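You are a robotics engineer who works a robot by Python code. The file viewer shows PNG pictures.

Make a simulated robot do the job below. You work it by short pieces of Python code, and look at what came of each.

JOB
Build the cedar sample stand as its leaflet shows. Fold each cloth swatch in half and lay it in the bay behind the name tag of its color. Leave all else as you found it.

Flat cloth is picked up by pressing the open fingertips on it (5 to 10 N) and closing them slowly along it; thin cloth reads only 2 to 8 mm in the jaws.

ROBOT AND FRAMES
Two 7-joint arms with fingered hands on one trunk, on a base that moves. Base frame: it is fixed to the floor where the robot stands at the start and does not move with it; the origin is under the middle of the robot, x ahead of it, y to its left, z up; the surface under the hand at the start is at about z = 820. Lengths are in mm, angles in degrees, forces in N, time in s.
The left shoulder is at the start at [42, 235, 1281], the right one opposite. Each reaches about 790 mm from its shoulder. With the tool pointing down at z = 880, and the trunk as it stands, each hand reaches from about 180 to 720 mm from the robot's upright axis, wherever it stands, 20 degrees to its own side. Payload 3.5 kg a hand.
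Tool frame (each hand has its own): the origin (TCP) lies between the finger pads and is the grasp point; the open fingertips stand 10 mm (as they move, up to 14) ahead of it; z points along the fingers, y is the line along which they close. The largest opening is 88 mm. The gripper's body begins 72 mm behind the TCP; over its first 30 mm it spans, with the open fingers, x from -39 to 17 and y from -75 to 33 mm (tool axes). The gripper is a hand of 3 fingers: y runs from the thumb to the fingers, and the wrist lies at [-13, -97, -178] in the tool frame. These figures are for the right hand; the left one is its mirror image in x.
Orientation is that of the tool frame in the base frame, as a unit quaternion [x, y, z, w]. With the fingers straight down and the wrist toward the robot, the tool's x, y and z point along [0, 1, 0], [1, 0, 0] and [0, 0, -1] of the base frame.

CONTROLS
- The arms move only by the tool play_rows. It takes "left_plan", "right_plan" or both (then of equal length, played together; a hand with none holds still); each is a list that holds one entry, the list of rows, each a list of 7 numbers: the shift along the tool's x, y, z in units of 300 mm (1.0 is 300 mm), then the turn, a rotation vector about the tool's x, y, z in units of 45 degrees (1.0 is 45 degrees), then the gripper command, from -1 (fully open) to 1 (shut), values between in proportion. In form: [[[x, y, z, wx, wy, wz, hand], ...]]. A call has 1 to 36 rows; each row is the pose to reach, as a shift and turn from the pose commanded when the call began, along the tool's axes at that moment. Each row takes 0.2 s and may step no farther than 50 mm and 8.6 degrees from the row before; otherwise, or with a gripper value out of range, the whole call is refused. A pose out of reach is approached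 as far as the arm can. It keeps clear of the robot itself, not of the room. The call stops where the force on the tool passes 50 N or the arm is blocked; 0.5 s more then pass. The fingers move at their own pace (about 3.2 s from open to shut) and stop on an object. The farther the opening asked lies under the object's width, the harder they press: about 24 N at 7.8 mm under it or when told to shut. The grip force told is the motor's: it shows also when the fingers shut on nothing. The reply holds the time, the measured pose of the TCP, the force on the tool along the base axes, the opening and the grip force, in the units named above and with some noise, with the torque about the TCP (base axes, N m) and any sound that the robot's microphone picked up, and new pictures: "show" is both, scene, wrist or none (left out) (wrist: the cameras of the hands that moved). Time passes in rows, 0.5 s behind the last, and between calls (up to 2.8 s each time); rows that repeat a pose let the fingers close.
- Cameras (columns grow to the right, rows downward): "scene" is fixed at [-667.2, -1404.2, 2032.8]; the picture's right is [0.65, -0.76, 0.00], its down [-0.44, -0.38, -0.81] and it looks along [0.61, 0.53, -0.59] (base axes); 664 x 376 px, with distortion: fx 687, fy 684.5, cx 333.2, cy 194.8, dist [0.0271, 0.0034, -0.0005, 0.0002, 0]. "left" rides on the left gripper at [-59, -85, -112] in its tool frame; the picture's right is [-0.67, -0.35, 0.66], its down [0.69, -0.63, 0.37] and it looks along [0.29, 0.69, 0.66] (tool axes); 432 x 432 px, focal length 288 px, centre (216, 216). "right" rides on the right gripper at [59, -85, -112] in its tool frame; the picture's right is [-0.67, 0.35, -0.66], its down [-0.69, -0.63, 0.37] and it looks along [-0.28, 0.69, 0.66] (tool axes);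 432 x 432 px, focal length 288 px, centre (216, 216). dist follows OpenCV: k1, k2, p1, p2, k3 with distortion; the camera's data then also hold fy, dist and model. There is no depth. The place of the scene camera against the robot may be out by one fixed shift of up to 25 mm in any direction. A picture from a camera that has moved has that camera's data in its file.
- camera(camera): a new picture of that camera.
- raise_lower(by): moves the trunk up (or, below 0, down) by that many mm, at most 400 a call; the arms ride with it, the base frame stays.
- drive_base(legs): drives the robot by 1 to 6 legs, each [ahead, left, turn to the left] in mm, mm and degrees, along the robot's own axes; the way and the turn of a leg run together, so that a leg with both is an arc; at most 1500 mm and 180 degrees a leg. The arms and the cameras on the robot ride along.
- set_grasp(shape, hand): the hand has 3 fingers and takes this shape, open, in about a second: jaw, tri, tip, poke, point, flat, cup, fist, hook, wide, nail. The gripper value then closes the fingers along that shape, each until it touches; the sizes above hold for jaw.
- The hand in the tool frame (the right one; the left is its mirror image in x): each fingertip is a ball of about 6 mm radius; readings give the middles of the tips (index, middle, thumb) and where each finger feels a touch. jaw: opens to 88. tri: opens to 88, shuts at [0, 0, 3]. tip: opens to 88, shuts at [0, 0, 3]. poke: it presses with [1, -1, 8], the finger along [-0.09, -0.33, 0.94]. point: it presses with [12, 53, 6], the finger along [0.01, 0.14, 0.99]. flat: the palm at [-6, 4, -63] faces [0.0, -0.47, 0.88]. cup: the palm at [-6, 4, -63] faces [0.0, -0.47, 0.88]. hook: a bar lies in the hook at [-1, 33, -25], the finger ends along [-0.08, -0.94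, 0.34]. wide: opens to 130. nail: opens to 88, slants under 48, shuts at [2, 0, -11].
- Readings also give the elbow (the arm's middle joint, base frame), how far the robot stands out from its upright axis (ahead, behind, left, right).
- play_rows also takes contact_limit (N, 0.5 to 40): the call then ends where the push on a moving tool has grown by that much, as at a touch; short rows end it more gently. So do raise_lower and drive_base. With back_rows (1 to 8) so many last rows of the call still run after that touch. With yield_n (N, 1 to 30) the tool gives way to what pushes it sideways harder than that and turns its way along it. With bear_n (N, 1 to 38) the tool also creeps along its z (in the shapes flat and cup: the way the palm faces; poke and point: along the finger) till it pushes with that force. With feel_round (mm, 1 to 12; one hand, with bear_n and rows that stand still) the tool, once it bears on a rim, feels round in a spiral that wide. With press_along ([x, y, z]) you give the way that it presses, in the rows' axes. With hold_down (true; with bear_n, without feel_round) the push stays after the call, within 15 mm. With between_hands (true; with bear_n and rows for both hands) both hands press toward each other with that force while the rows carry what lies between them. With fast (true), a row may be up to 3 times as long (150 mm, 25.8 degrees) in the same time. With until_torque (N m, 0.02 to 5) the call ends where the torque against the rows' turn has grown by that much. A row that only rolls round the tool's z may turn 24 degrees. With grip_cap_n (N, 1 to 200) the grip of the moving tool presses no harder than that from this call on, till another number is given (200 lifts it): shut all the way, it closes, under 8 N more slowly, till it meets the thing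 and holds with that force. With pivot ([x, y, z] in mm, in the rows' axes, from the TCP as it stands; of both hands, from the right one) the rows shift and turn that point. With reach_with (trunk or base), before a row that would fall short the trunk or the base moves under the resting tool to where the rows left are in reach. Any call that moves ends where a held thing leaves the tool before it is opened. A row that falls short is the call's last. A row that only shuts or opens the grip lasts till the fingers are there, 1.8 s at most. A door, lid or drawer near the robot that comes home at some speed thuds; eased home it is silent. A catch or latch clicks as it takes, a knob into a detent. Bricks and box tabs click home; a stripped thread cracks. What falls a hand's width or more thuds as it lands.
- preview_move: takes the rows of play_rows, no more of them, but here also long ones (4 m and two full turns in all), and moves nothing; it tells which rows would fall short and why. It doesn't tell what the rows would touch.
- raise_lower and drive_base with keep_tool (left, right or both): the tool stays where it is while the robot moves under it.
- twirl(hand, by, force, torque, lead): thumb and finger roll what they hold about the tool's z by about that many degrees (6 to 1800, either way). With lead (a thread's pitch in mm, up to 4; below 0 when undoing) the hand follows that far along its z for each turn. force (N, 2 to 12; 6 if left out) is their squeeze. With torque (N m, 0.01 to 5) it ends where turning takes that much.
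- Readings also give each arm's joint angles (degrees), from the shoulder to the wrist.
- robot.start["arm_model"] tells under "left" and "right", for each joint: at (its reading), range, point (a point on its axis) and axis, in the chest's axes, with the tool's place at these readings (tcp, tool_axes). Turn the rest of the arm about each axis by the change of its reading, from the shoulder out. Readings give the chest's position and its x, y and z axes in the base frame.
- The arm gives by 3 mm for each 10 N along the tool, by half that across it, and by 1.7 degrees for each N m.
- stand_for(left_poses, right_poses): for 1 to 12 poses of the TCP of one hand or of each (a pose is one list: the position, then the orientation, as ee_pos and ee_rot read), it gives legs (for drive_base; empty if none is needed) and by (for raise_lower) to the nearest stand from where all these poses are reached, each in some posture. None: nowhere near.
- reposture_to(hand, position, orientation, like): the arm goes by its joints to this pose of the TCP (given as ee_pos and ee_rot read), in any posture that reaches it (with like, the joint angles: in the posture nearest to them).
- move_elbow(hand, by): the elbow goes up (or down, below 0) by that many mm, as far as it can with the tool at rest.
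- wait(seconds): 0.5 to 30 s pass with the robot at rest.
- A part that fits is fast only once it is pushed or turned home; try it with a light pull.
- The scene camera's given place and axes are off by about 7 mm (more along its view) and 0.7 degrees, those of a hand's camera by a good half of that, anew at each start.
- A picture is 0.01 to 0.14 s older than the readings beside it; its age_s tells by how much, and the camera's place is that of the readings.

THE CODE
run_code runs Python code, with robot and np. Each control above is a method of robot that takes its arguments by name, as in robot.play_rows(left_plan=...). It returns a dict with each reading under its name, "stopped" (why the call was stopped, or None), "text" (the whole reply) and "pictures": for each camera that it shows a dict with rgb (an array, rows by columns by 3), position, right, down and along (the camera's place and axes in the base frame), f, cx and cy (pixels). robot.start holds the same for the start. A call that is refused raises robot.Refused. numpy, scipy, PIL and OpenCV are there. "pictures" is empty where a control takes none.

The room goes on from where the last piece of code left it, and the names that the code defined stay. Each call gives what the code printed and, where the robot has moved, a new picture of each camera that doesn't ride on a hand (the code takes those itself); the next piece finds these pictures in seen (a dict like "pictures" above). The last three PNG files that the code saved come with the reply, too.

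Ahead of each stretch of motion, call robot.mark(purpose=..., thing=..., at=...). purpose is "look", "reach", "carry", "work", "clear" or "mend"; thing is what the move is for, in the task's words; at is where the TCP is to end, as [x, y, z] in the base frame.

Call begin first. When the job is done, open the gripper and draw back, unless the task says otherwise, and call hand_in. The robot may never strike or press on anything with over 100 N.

Request:
begin()

```text
The code runs in /workdir/runs/start0.
time_s: 0.0
left_ee_pos: [529.9, -61.1, 1125.6]
left_ee_rot: [0.707, 0.707, -0.001, -0.001]
left_wrist_force: [0.0, 0.0, 0.0]
left_torque: [0.0, 0.0, 0.0]
left_gripper_width: 87.5
left_gripper_force: 0.1
left_shape: jaw
left_fingertips: [[-4.9, 49.0, 1.7], [9.2, 50.0, 3.0], [-0.1, -50.3, 1.4]]
left_joint angles: [88.4, 20.5, -64.7, 82.2, 84.6, -107.9, 110.6]
left_elbow: [344.0, 225.0, 1271.0]
right_ee_pos: [362.7, -398.0, 1119.6]
right_ee_rot: [0.707, 0.707, 0.0, 0.0]
right_wrist_force: [0.0, 0.0, 0.0]
right_torque: [0.0, 0.0, 0.0]
right_gripper_width: 87.5
right_gripper_force: 0.0
right_shape: jaw
right_fingertips: [[5.1, 49.3, 2.2], [-9.0, 49.8, 3.7], [-0.5, -49.8, 0.7]]
right_joint angles: [9.9, 134.3, -27.6, 131.4, 87.7, -23.2, 57.2]
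right_elbow: [36.0, -464.0, 1466.0]
trunk travel left (down, up): [-339.0, 116.0]
robot x, y, heading: [0.7, -3.6, 0.2]
stands out: [590.0, 230.0, 310.0, 540.0]
chest position: [-16.2, -1.9, 1263.6]
chest axes: [[0.9992, 0.0001, -0.0393], [0.0, 1.0, 0.0015], [0.0393, -0.0015, 0.9992]]
at 0 s; pictures: scene
```

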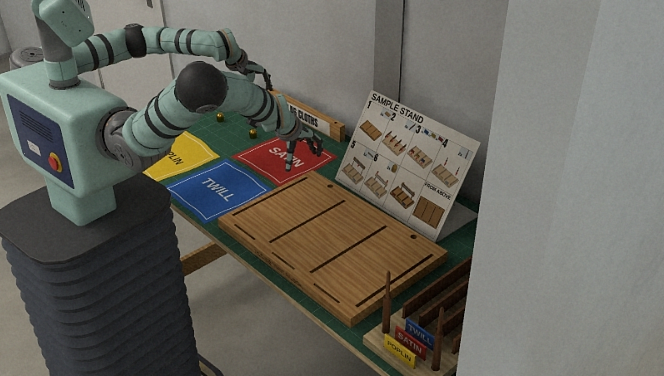

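```python
import numpy as np, cv2, json
from PIL import Image
print(robot.start.keys())
print(robot.start['text'] if 'text' in robot.start else '')
print(json.dumps(robot.start['arm_model'], default=str)[:3000])
pics={}
for c in ['scene','left','right']:
    r=robot.camera(camera=c)
    p=r['pictures'][c]; pics[c]=p
    print(c,{k:v for k,v in p.items() if k!='rgb'})
    im=Image.fromarray(p['rgb'])
    im.resize((im.width*2,im.height*2),Image.LANCZOS).save(f'{c}0.png')
```

```text
dict_keys(['stopped', 'text', 'time_s', 'left_ee_pos', 'left_ee_rot', 'left_wrist_force', 'left_torque', 'left_gripper_width', 'left_gripper_force', 'left_shape', 'left_fingertips', 'left_joint angles', 'left_elbow', 'right_ee_pos', 'right_ee_rot', 'right_wrist_force', 'right_torque', 'right_gripper_width', 'right_gripper_force', 'right_shape', 'right_fingertips', 'right_joint angles', 'right_elbow', 'trunk travel left (down, up)', 'robot x, y, heading', 'stands out', 'chest position', 'chest axes', 'pictures', 'arm_model'])
time_s: 0.0
left_ee_pos: [529.9, -61.1, 1125.6]
left_ee_rot: [0.707, 0.707, -0.001, -0.001]
left_wrist_force: [0.0, 0.0, 0.0]
left_torque: [0.0, 0.0, 0.0]
left_gripper_width: 87.5
left_gripper_force: 0.1
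left_shape: jaw
left_fingertips: [[-4.9, 49.0, 1.7], [9.2, 50.0, 3.0], [-0.1, -50.3, 1.4]]
left_joint angles: [88.4, 20.5, -64.7, 82.2, 84.6, -107.9, 110.6]
left_elbow: [344.0, 225.0, 1271.0]
right_ee_pos: [362.7, -398.0, 1119.6]
right_ee_rot: [0.707, 0.707, 0.0, 0.0]
right_wrist_force: [0.0, 0.0, 0.0]
right_torque: [0.0, 0.0, 0.0]
right_gripper_width: 87.5
right_gripper_force: 0.0
right_shape: jaw
right_fingertips: [[5.1, 49.3, 2.2], [-9.0, 49.8, 3.7], [-0.5, -49.8, 0.7]]
right_joint angles: [9.9, 134.3, -27.6, 131.4, 87.7, -23.2, 57.2]
right_elbow: [36.0, -464.0, 1466.0]
trunk travel left (down, up): [-339.0, 116.0]
robot x, y, heading: [0.7, -3.6, 0.2]
stands out: [590.0, 230.0, 310.0, 540.0]
chest position: [-16.2, -1.9, 1263.6]
chest axes: [[0.9992, 0.0001, -0.0393], [0.0, 1.0, 0.0015], [0.0393, -0.0015, 0.9992]]
{"left": {"at": [88.39, 20.47, -64.75, 82.18, 84.58, -107.87, 110.62], "range": [[-66.0, 170.0], [-23.0, 147.0], [-147.0, 147.0], [2.0, 144.0], [-164.0, 164.0], [-164.0, 164.0], [-172.0, 172.0]], "point": [[37.4, 174.9, 0.9], [57.3, 236.6, 19.3], [147.4, 242.3, 18.6], [359.6, 227.1, 21.0], [406.1, 144.0, 32.8], [444.7, -44.6, 59.7], [479.6, -44.7, 17.2]], "axis": [[0.0005, -0.9558, -0.2941], [0.0262, -0.2939, 0.9555], [-0.998, -0.0629, 0.008], [0.001, -0.141, -0.99], [-0.1987, 0.9702, -0.1384], [-0.9442, 0.3041, -0.1268], [-0.6332, 0.0014, 0.774]], "slides": [false, false, false, false, false, false, false], "tcp": [548.7, -57.6, -114.1], "tool_axes": [[-0.0007, 1.0, -0.0023], [0.9992, 0.0008, 0.0399], [0.0399, -0.0023, -0.9992]]}, "right": {"at": [9.94, 134.31, -27.63, 131.44, 87.71, -23.19, 57.24], "range": [[-66.0, 170.0], [-23.0, 147.0], [-147.0, 147.0], [2.0, 144.0], [-164.0, 164.0], [-164.0, 164.0], [-172.0, 172.0]], "point": [[37.4, -171.1, 1.4], [40.8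, -238.4, 1.8], [33.6, -303.1, 64.4], [44.0, -462.2, 205.3], [129.9, -458.6, 162.8], [277.8, -406.8, 47.8], [312.7, -406.9, 5.3]], "axis": [[-0.0007, -0.9549, 0.297], [-0.9846, -0.0512, -0.1669], [-0.0801, -0.7166, 0.6929], [0.3192, 0.6401, 0.6989], [0.7609, 0.2664, -0.5916], [0.8804, -0.4682, 0.0761], [0.6339, -0.0019, -0.7734]], "slides": [false, false, false, false, false, false, false], "tcp": [381.9, -394.6, -126.0], "tool_axes": [[-0.0002, 1.0, -0.0026], [0.9992, 0.0004, 0.0409], [0.0409, -0.0026, -0.9992]]}}
scene {'position': array([ -667.2, -1404.2,  2032.8]), 'right': array([ 0.6544, -0.7562,  0.    ]), 'down': array([-0.4426, -0.383 , -0.8108]), 'along': array([ 0.6131,  0.5306, -0.5853]), 'f': 687.0, 'cx': 333.2, 'cy': 194.8, 'fy': 684.5, 'dist': array([ 0.0271,  0.0034, -0.0005,  0.0002,  0.    ]), 'model': 'radial', 'age_s': 0.102}
left {'position': array([ 445. , -120.2, 1237.7]), 'right': array([-0.3493, -0.6702, -0.6548]), 'down': array([-0.6302,  0.6851, -0.3652]), 'along': array([ 0.6934,  0.2851, -0.6618]), 'f': 287.6, 'cx': 216.0, 'cy': 216.0, 'age_s': 0.036}
right {'position': array([ 277.5, -339.6, 1231.2]), 'right': array([ 0.3487, -0.6694,  0.6559]), 'down': array([-0.6297, -0.6857, -0.3651]), 'along': array([ 0.6941, -0.2857, -0.6607]), 'f': 287.6, 'cx': 216.0, 'cy': 216.0, 'age_s': 0.047}
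at 0 s; pictures: scene0.png, left0.png, right0.png
```

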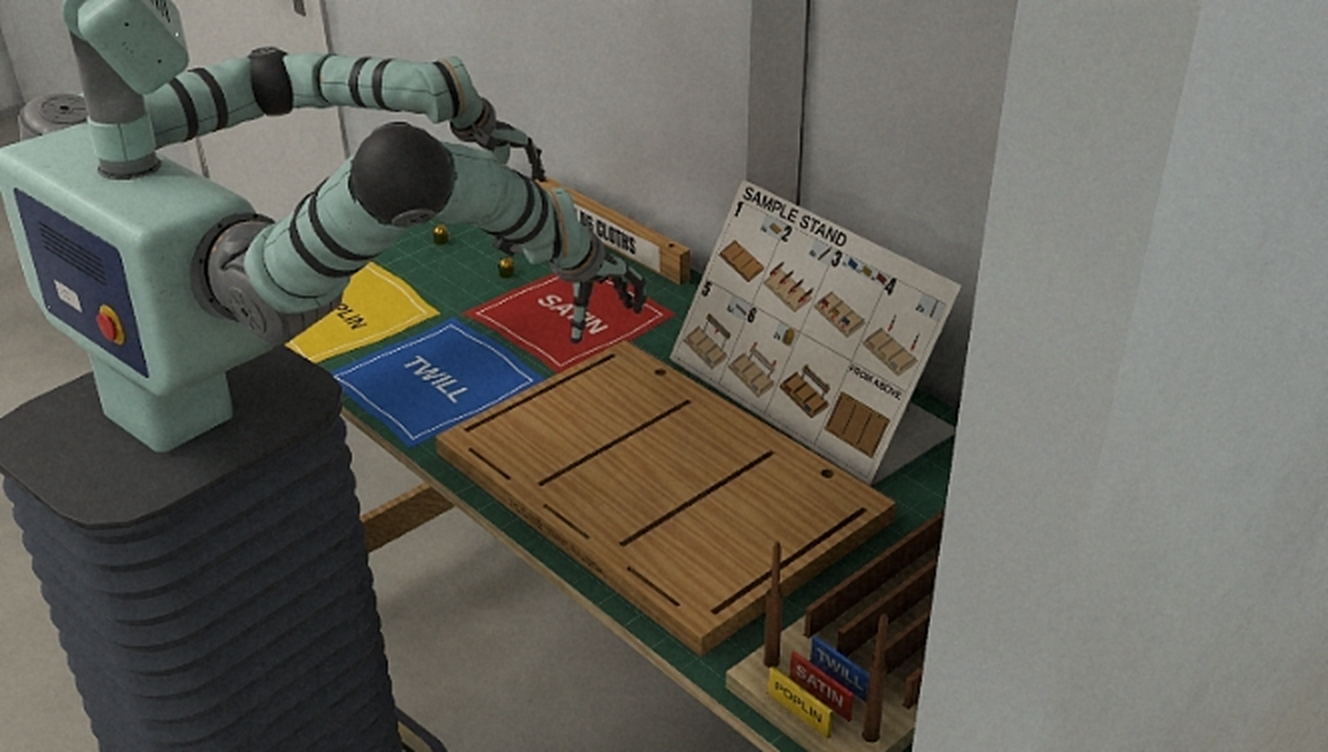

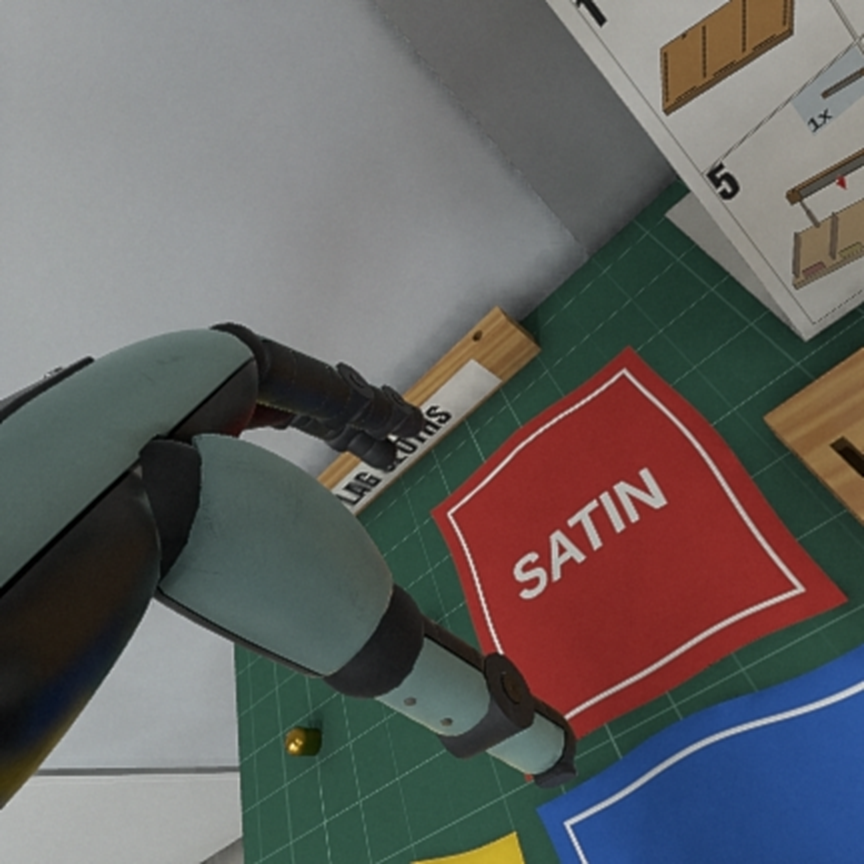

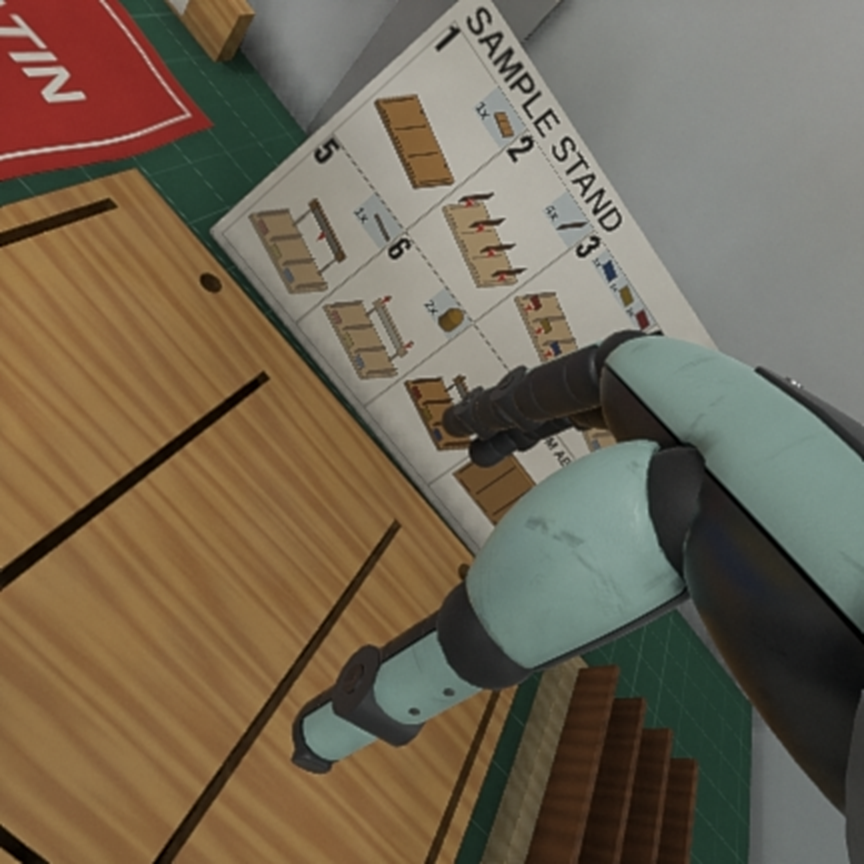

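```python
from scipy.spatial.transform import Rotation as R
def snap(c,n=4):
    ims=[]
    for i in range(n):
        p=robot.camera(camera=c)['pictures'][c]; ims.append(p['rgb'].astype(np.float32))
    p=dict(p); p['rgb']=np.clip(np.mean(ims,0),0,255).astype(np.uint8); return p
def crop(p,x0,y0,x1,y1,s,name,grid=0,gain=1.0):
    a=p['rgb'][y0:y1,x0:x1].astype(np.float32)
    a=np.clip(255*(a/255)**(1/gain),0,255).astype(np.uint8)
    a=cv2.resize(a,None,fx=s,fy=s,interpolation=cv2.INTER_CUBIC)
    if grid:
        a=np.ascontiguousarray(a)
        for x in range((x0//grid+1)*grid,x1,grid):
            X=int((x-x0+.5)*s); cv2.line(a,(X,0),(X,8),(0,255,255),1); cv2.putText(a,str(x),(X-12,20),0,0.4,(0,255,255),1)
            for y in range((y0//grid+1)*grid,y1,grid):
                Y=int((y-y0+.5)*s); cv2.circle(a,(X,Y),1,(0,255,255),-1)
        for y in range((y0//grid+1)*grid,y1,grid):
            Y=int((y-y0+.5)*s); cv2.line(a,(0,Y),(8,Y),(0,255,255),1); cv2.putText(a,str(y),(10,Y+4),0,0.4,(0,255,255),1)
    Image.fromarray(a).save(name)
S0=snap('scene',12); L0=snap('left',8); R0=snap('right',8)
def rect(p,quad,w,h,name):
    H=cv2.getPerspectiveTransform(np.float32([[0,0],[w,0],[w,h],[0,h]]),np.float32(quad))
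    a=cv2.warpPerspective(p['rgb'],H,(w,h),flags=cv2.INTER_CUBIC|cv2.WARP_INVERSE_MAP)
    Image.fromarray(a).save(name)
rect(S0,[[372,89],[481,142],[436,242],[334,179]],1200,850,'leaf_s.png')
crop(R0,100,0,370,290,4,'leaf_r.png',gain=1.3)
crop(S0,350,240,490,376,7,'tray.png',grid=10,gain=1.5)
```

```text
at 0 s; pictures: leaf_s.png, leaf_r.png, tray.png
```

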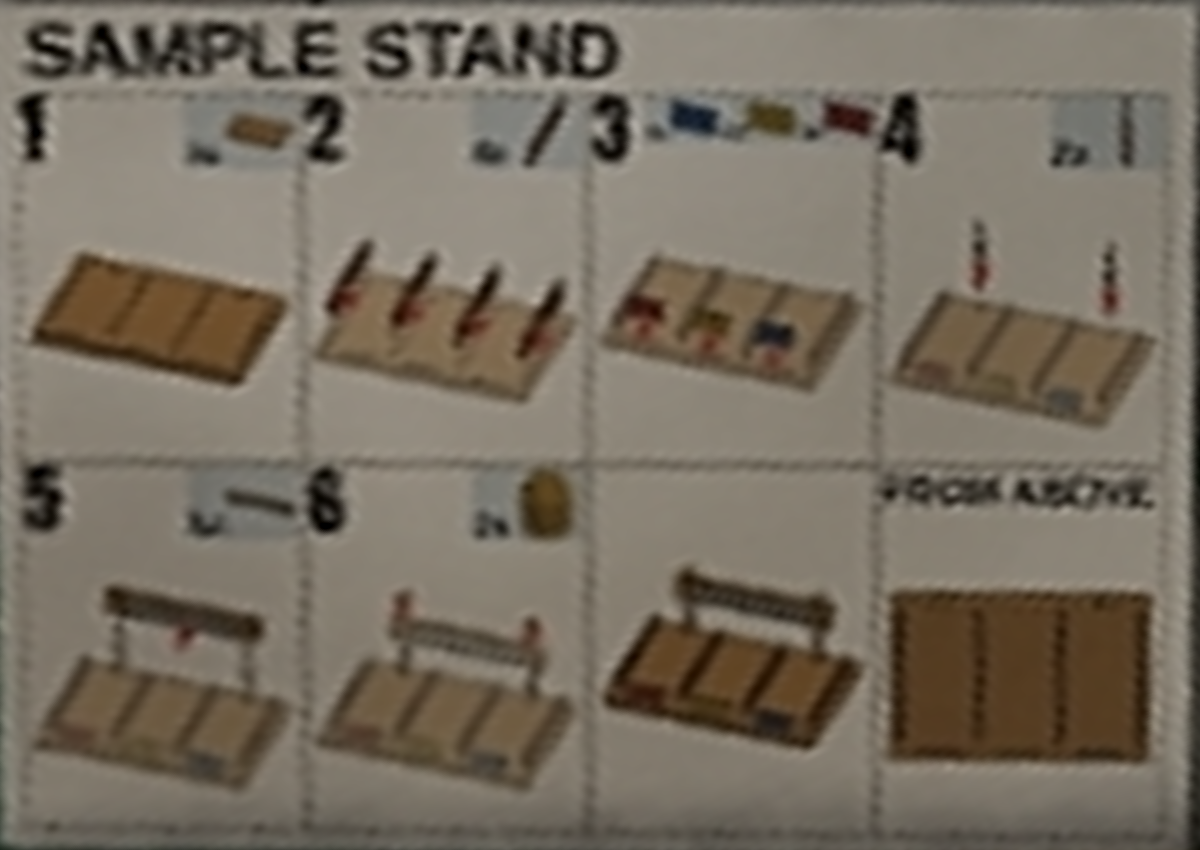

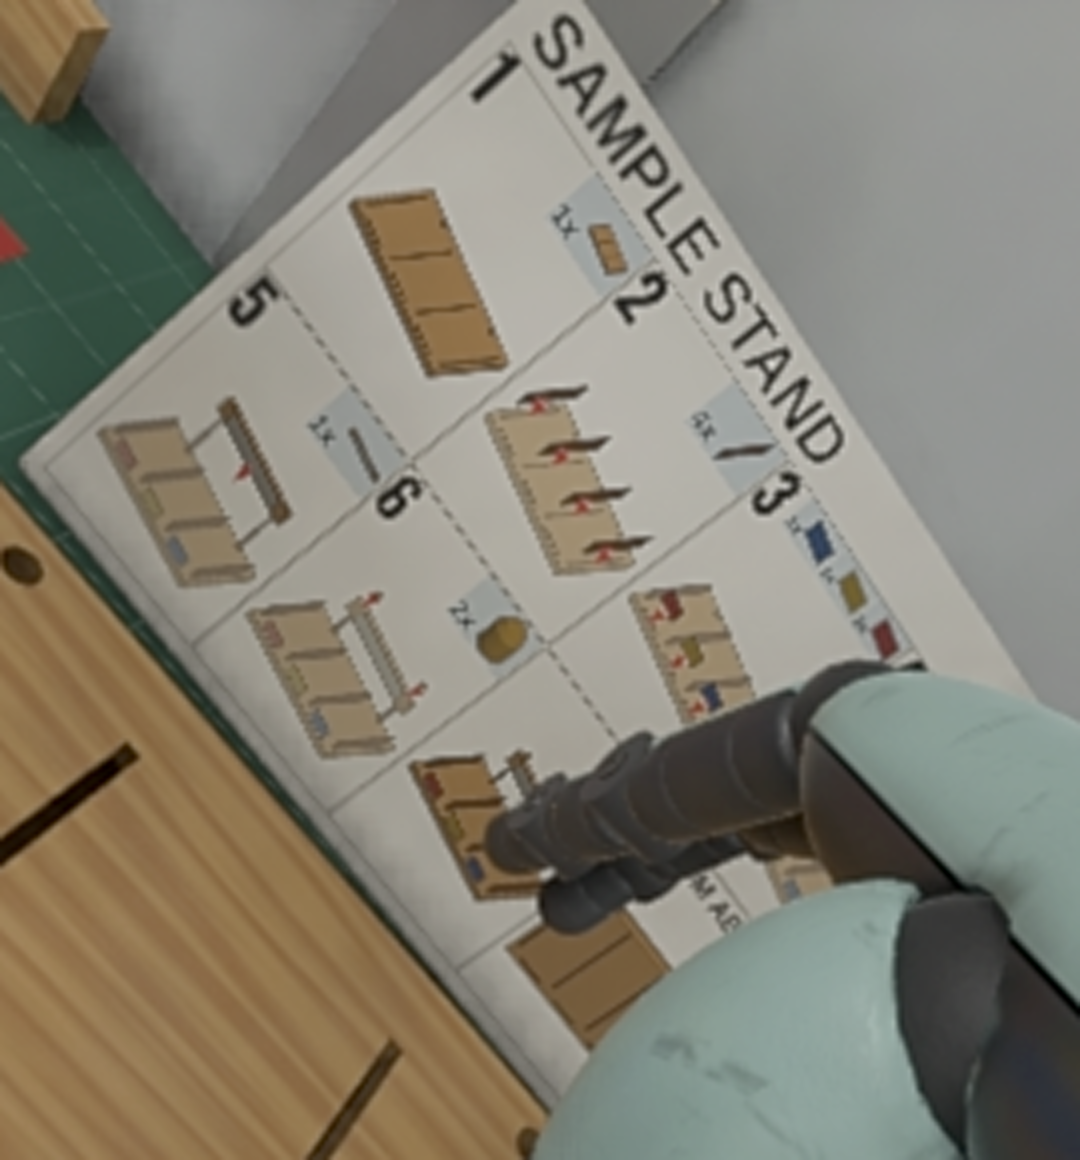

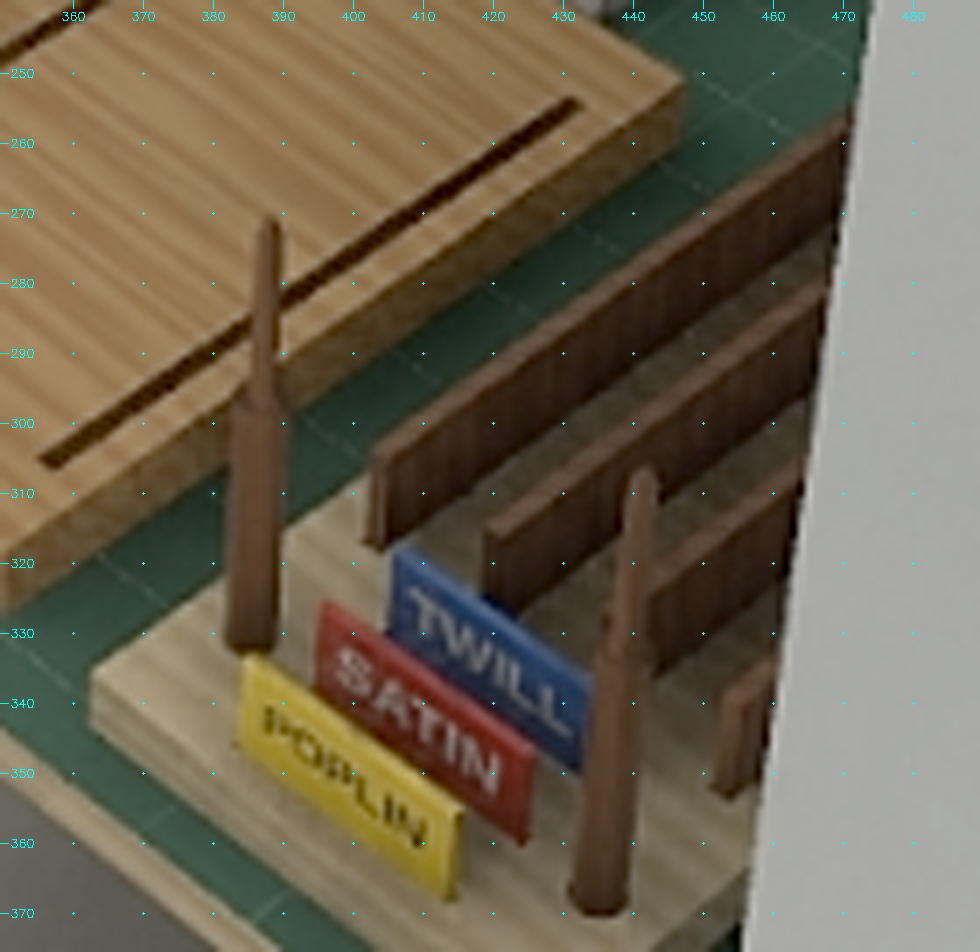

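```python
def camR(p):
    M=np.stack([p['right'],p['down'],p['along']],1).astype(float)
    U,_,Vt=np.linalg.svd(M); return U@Vt
def proj(p,P):
    P=np.asarray(P,float); q=(P-p['position'])@camR(p)
    x=q[...,0]/q[...,2]; y=q[...,1]/q[...,2]
    if 'dist' in p:
        k1,k2,p1,p2,k3=p['dist']; r2=x*x+y*y; d=1+k1*r2+k2*r2**2+k3*r2**3
        x,y=x*d+2*p1*x*y+p2*(r2+2*x*x), y*d+p1*(r2+2*y*y)+2*p2*x*y
    return np.stack([p['cx']+p['f']*x,p['cy']+p.get('fy',p['f'])*y],-1)
def ray(p,u,v):
    if 'dist' in p:
        K=np.array([[p['f'],0,p['cx']],[0,p['fy'],p['cy']],[0,0,1]])
        x,y=cv2.undistortPoints(np.array([[[u,v]]],float),K,np.array(p['dist'],float))[0,0]
    else: x,y=(u-p['cx'])/p['f'],(v-p['cy'])/p['f']
    d=camR(p)@np.array([x,y,1.]); return d/np.linalg.norm(d)
def hit(p,u,v,z,ax=2):
    d=ray(p,u,v); return p['position']+d*(z-p['position'][ax])/d[ax]
def tri(obs):
    A=np.zeros((3,3)); b=np.zeros(3)
    for p,u,v in obs:
        d=ray(p,u,v); M=np.eye(3)-np.outer(d,d); A+=M; b+=M@p['position']
    X=np.linalg.solve(A,b)
    return X,[np.round(proj(p,X)-[u,v],1) for p,u,v in obs]
def topview(p,z,x0,x1,y0,y1,s,name=None,grid=50,gain=1.2):
    xs=np.arange(x1,x0,-1/s); ys=np.arange(y1,y0,-1/s)
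    X,Y=np.meshgrid(xs,ys,indexing='ij')
    P=np.stack([X,Y,np.full_like(X,z)],-1)
    uv=proj(p,P).astype(np.float32)
    front=((P-p['position'])@p['along'])>0
    a=cv2.remap(p['rgb'],uv[...,0],uv[...,1],cv2.INTER_CUBIC); a[~front]=0
    a=np.ascontiguousarray(np.clip(255*(a/255.)**(1/gain),0,255).astype(np.uint8))
    if grid:
        for x in range(int(np.ceil(x0/grid))*grid,int(x1),grid):
            r_=int(round((x1-x)*s)); cv2.putText(a,str(x),(2,r_+4),0,0.4,(0,255,255),1)
            for y in range(int(np.ceil(y0/grid))*grid,int(y1),grid):
                c_=int(round((y1-y)*s)); cv2.drawMarker(a,(c_,r_),(0,255,255),cv2.MARKER_CROSS,5,1)
        for y in range(int(np.ceil(y0/grid))*grid,int(y1),grid):
            c_=int(round((y1-y)*s)); cv2.putText(a,str(y),(c_-16,12),0,0.35,(0,255,255),1)
    if name: Image.fromarray(a).save(name)
    return a
np.set_printoptions(precision=1,suppress=True,linewidth=150)
topview(S0,820,100,900,-1100,500,0.9,'t_s.png',grid=100)
topview(L0,820,100,900,-1100,500,0.9,'t_l.png',grid=100)
topview(R0,820,100,900,-1100,500,0.9,'t_r.png',grid=100)
```

```text
at 0 s; pictures: t_s.png, t_l.png, t_r.png
```

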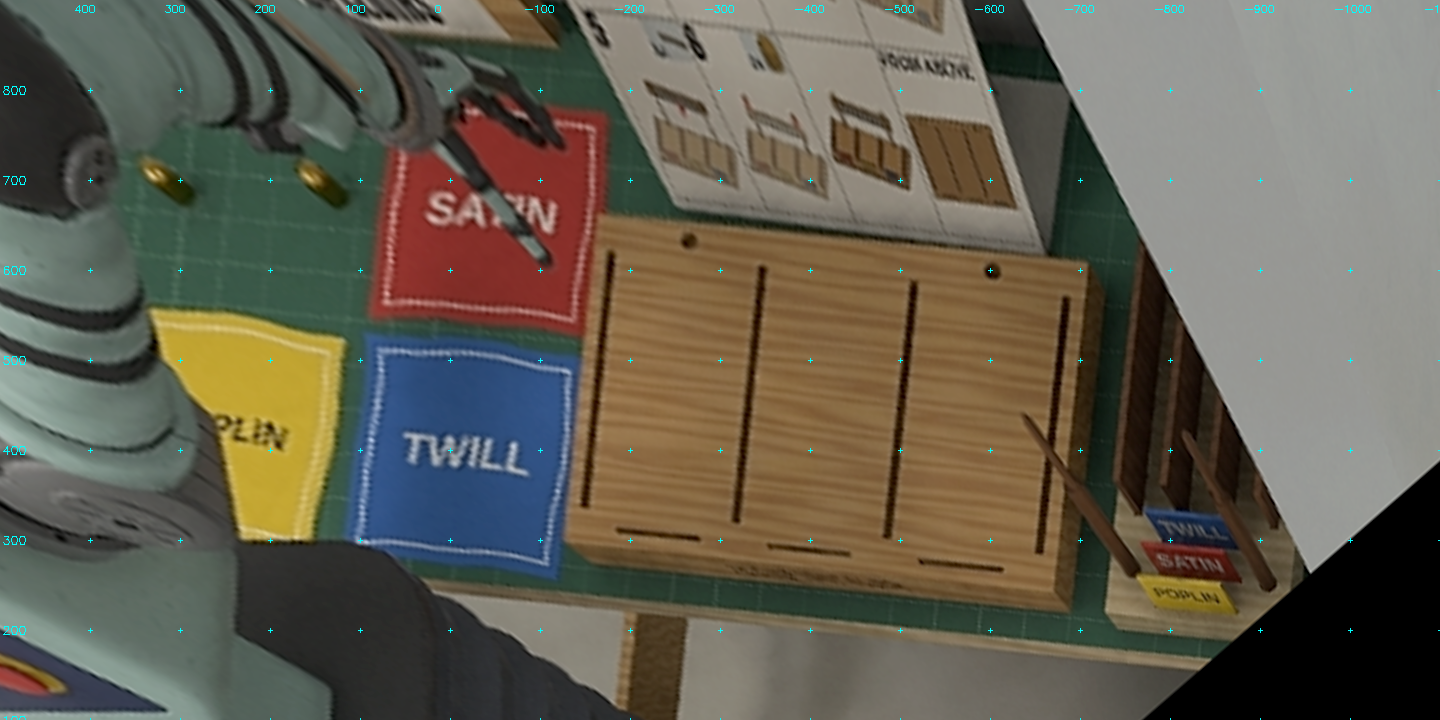

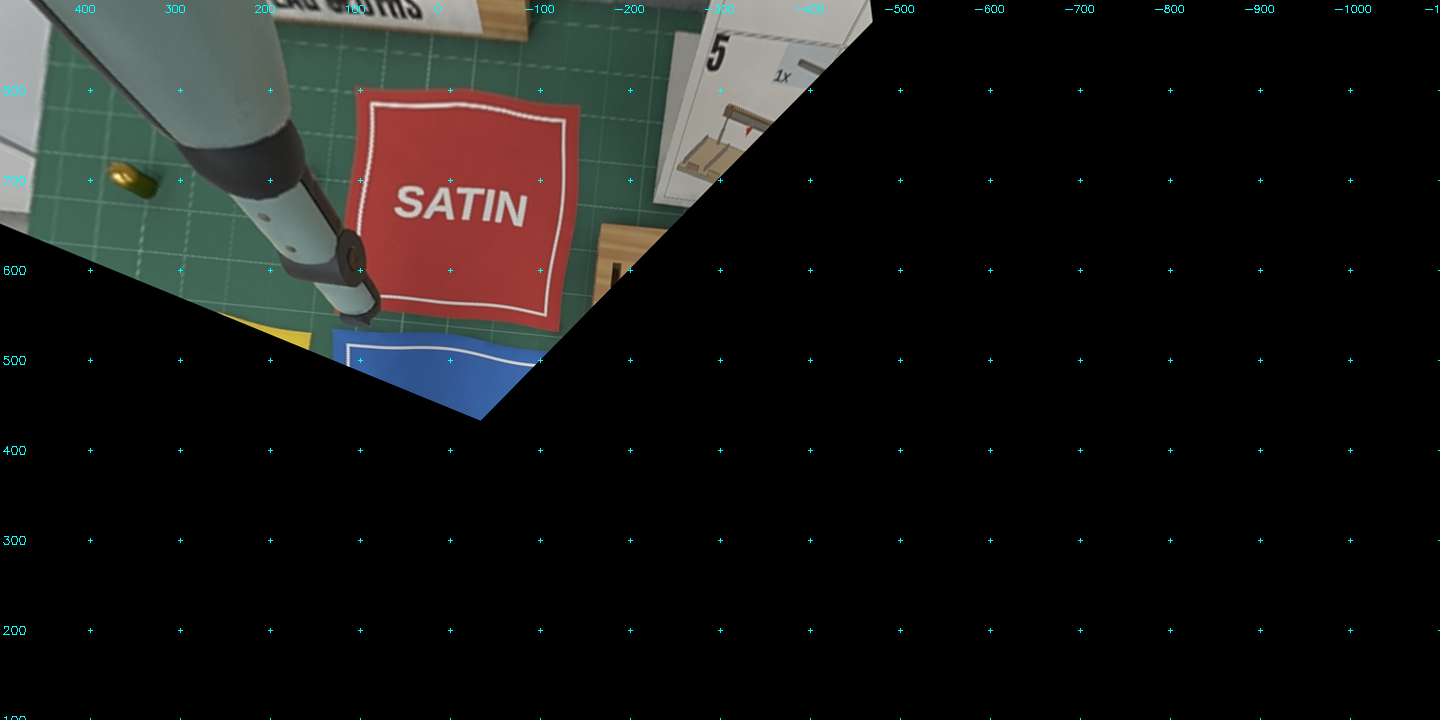

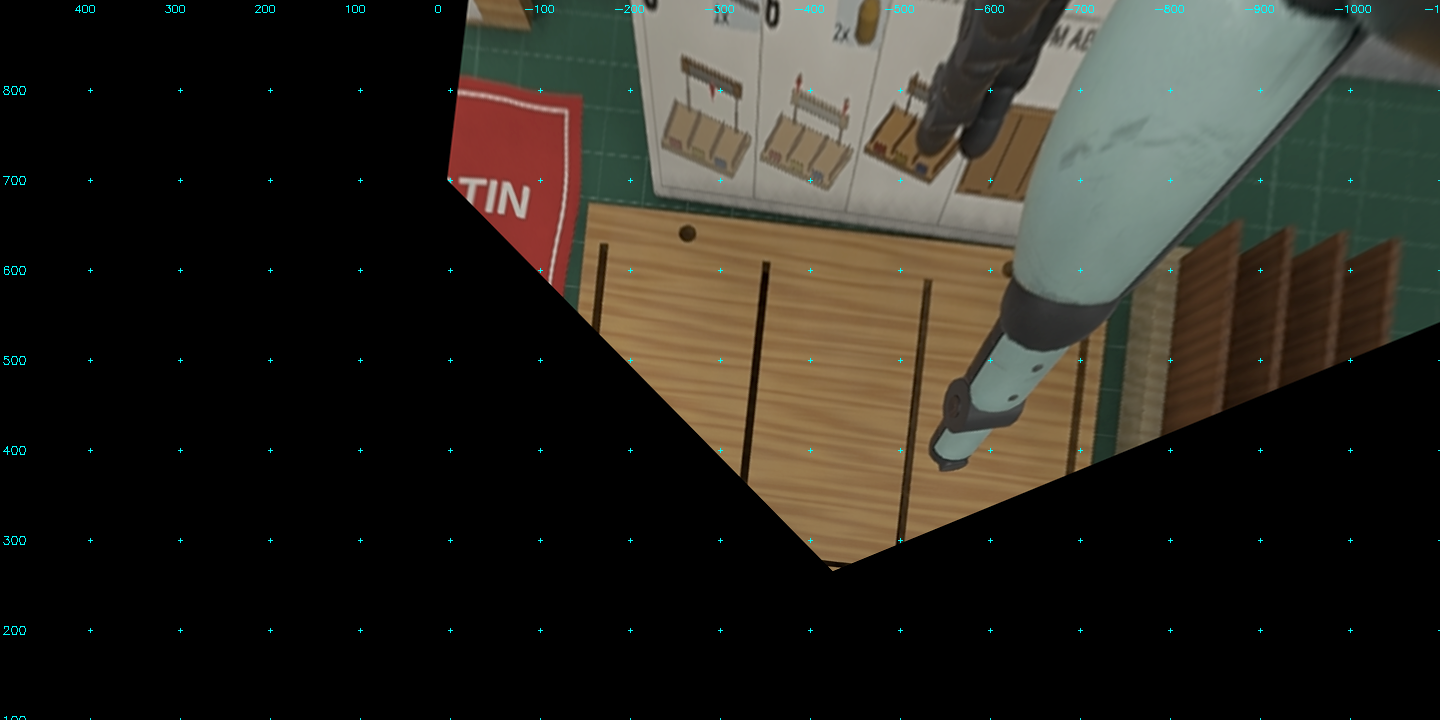

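```python
crop(S0,205,160,335,270,9,'a.png',grid=10,gain=1.3)
crop(S0,290,200,460,335,7,'b.png',grid=10,gain=1.3)
crop(S0,135,80,355,230,6,'c.png',grid=10,gain=1.3)
```

```text
at 0 s; pictures: a.png, b.png, c.png
```

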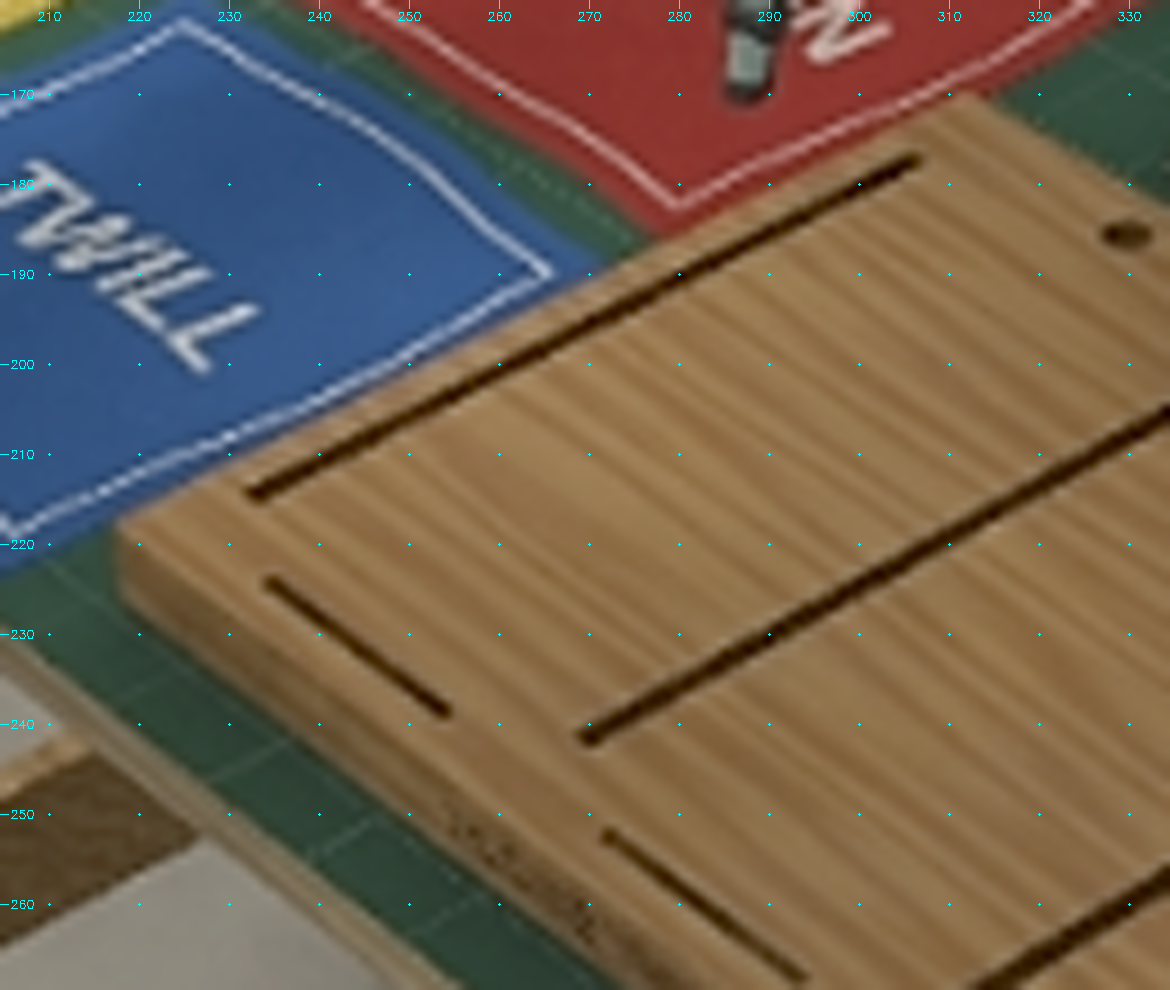

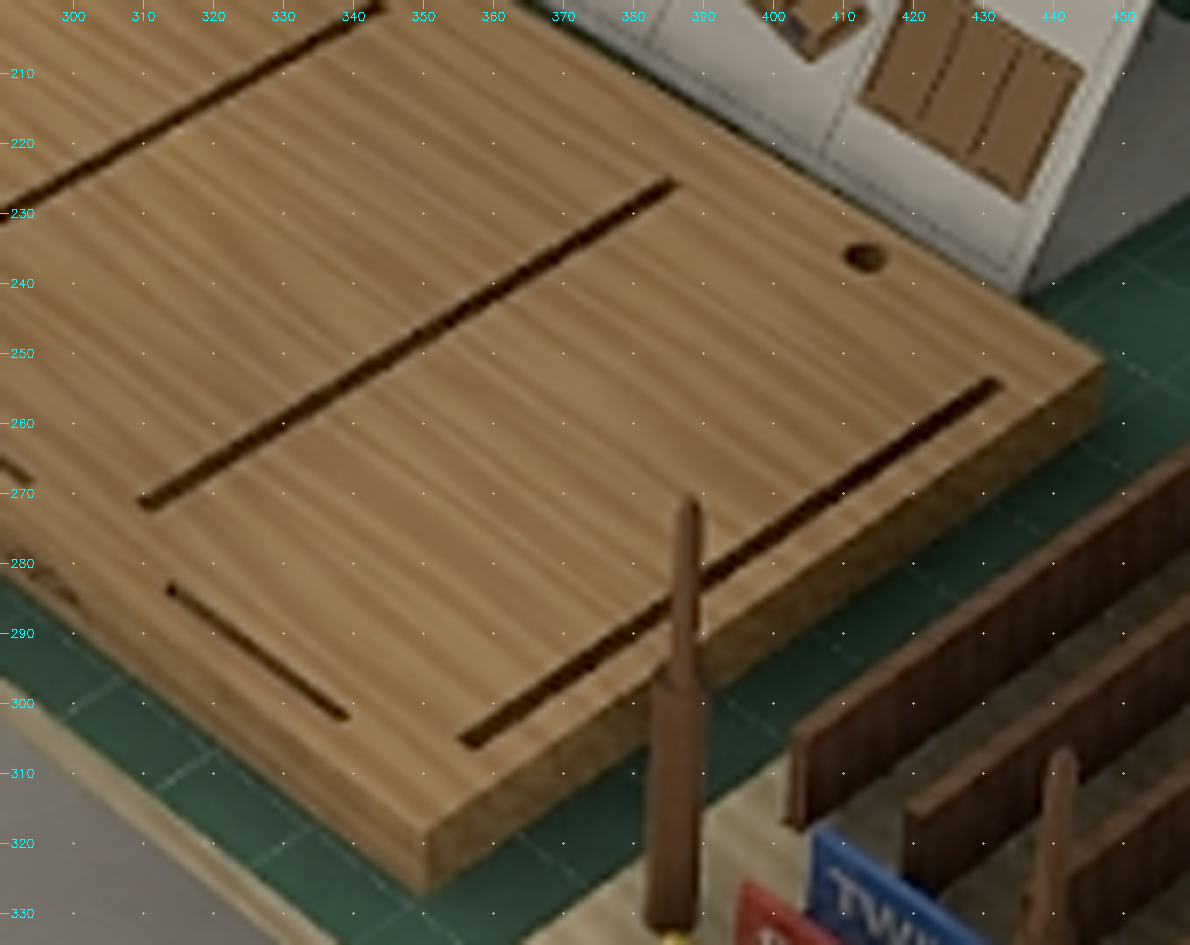

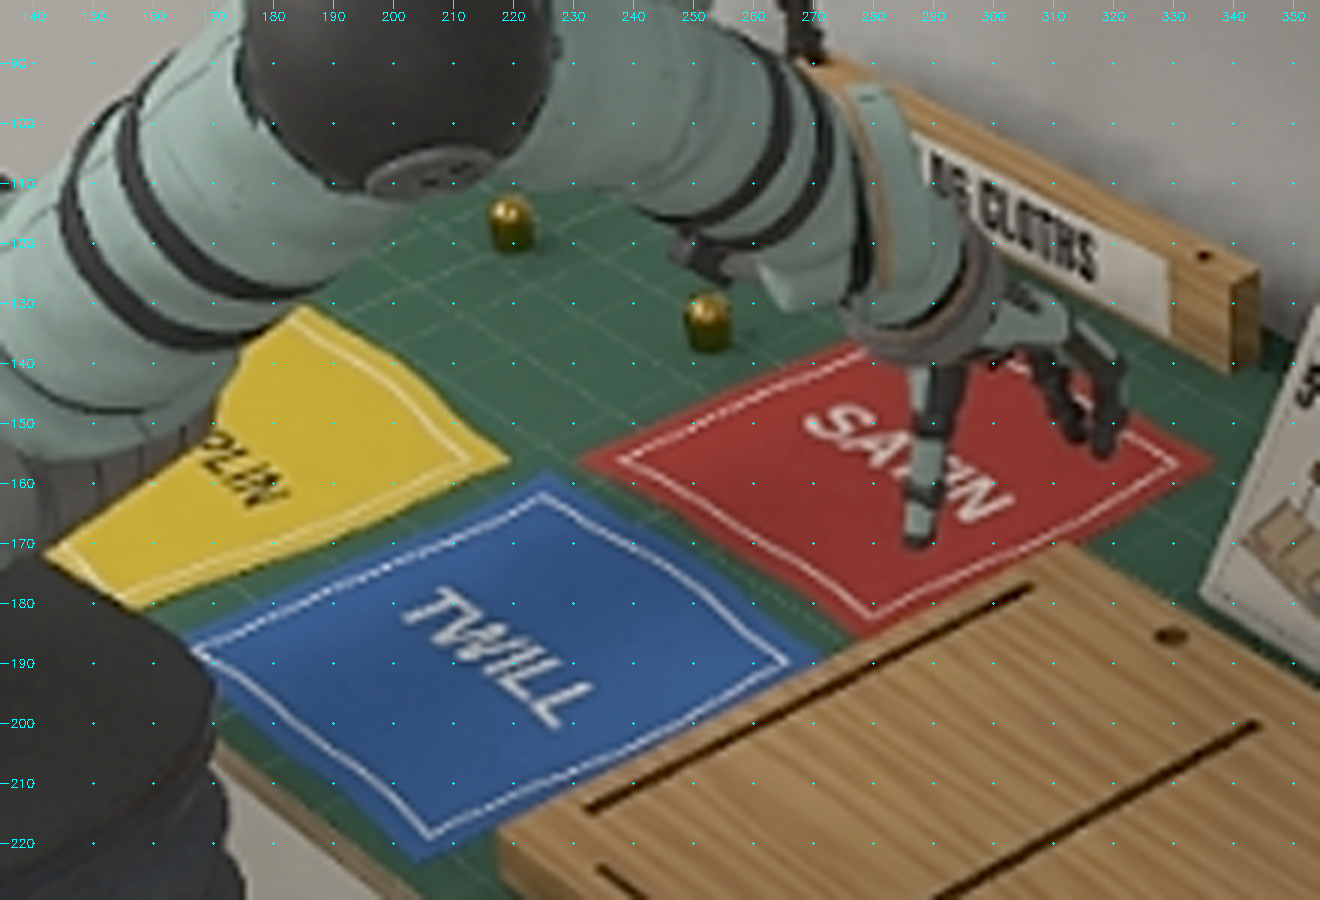

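```python
crop(R0,0,0,220,220,5,'a.png',grid=10,gain=1.2)
crop(R0,130,230,380,432,5,'b.png',grid=10,gain=1.4)
crop(L0,190,130,432,432,4,'c.png',grid=10,gain=1.2)
```

```text
at 0 s; pictures: a.png, b.png, c.png
```

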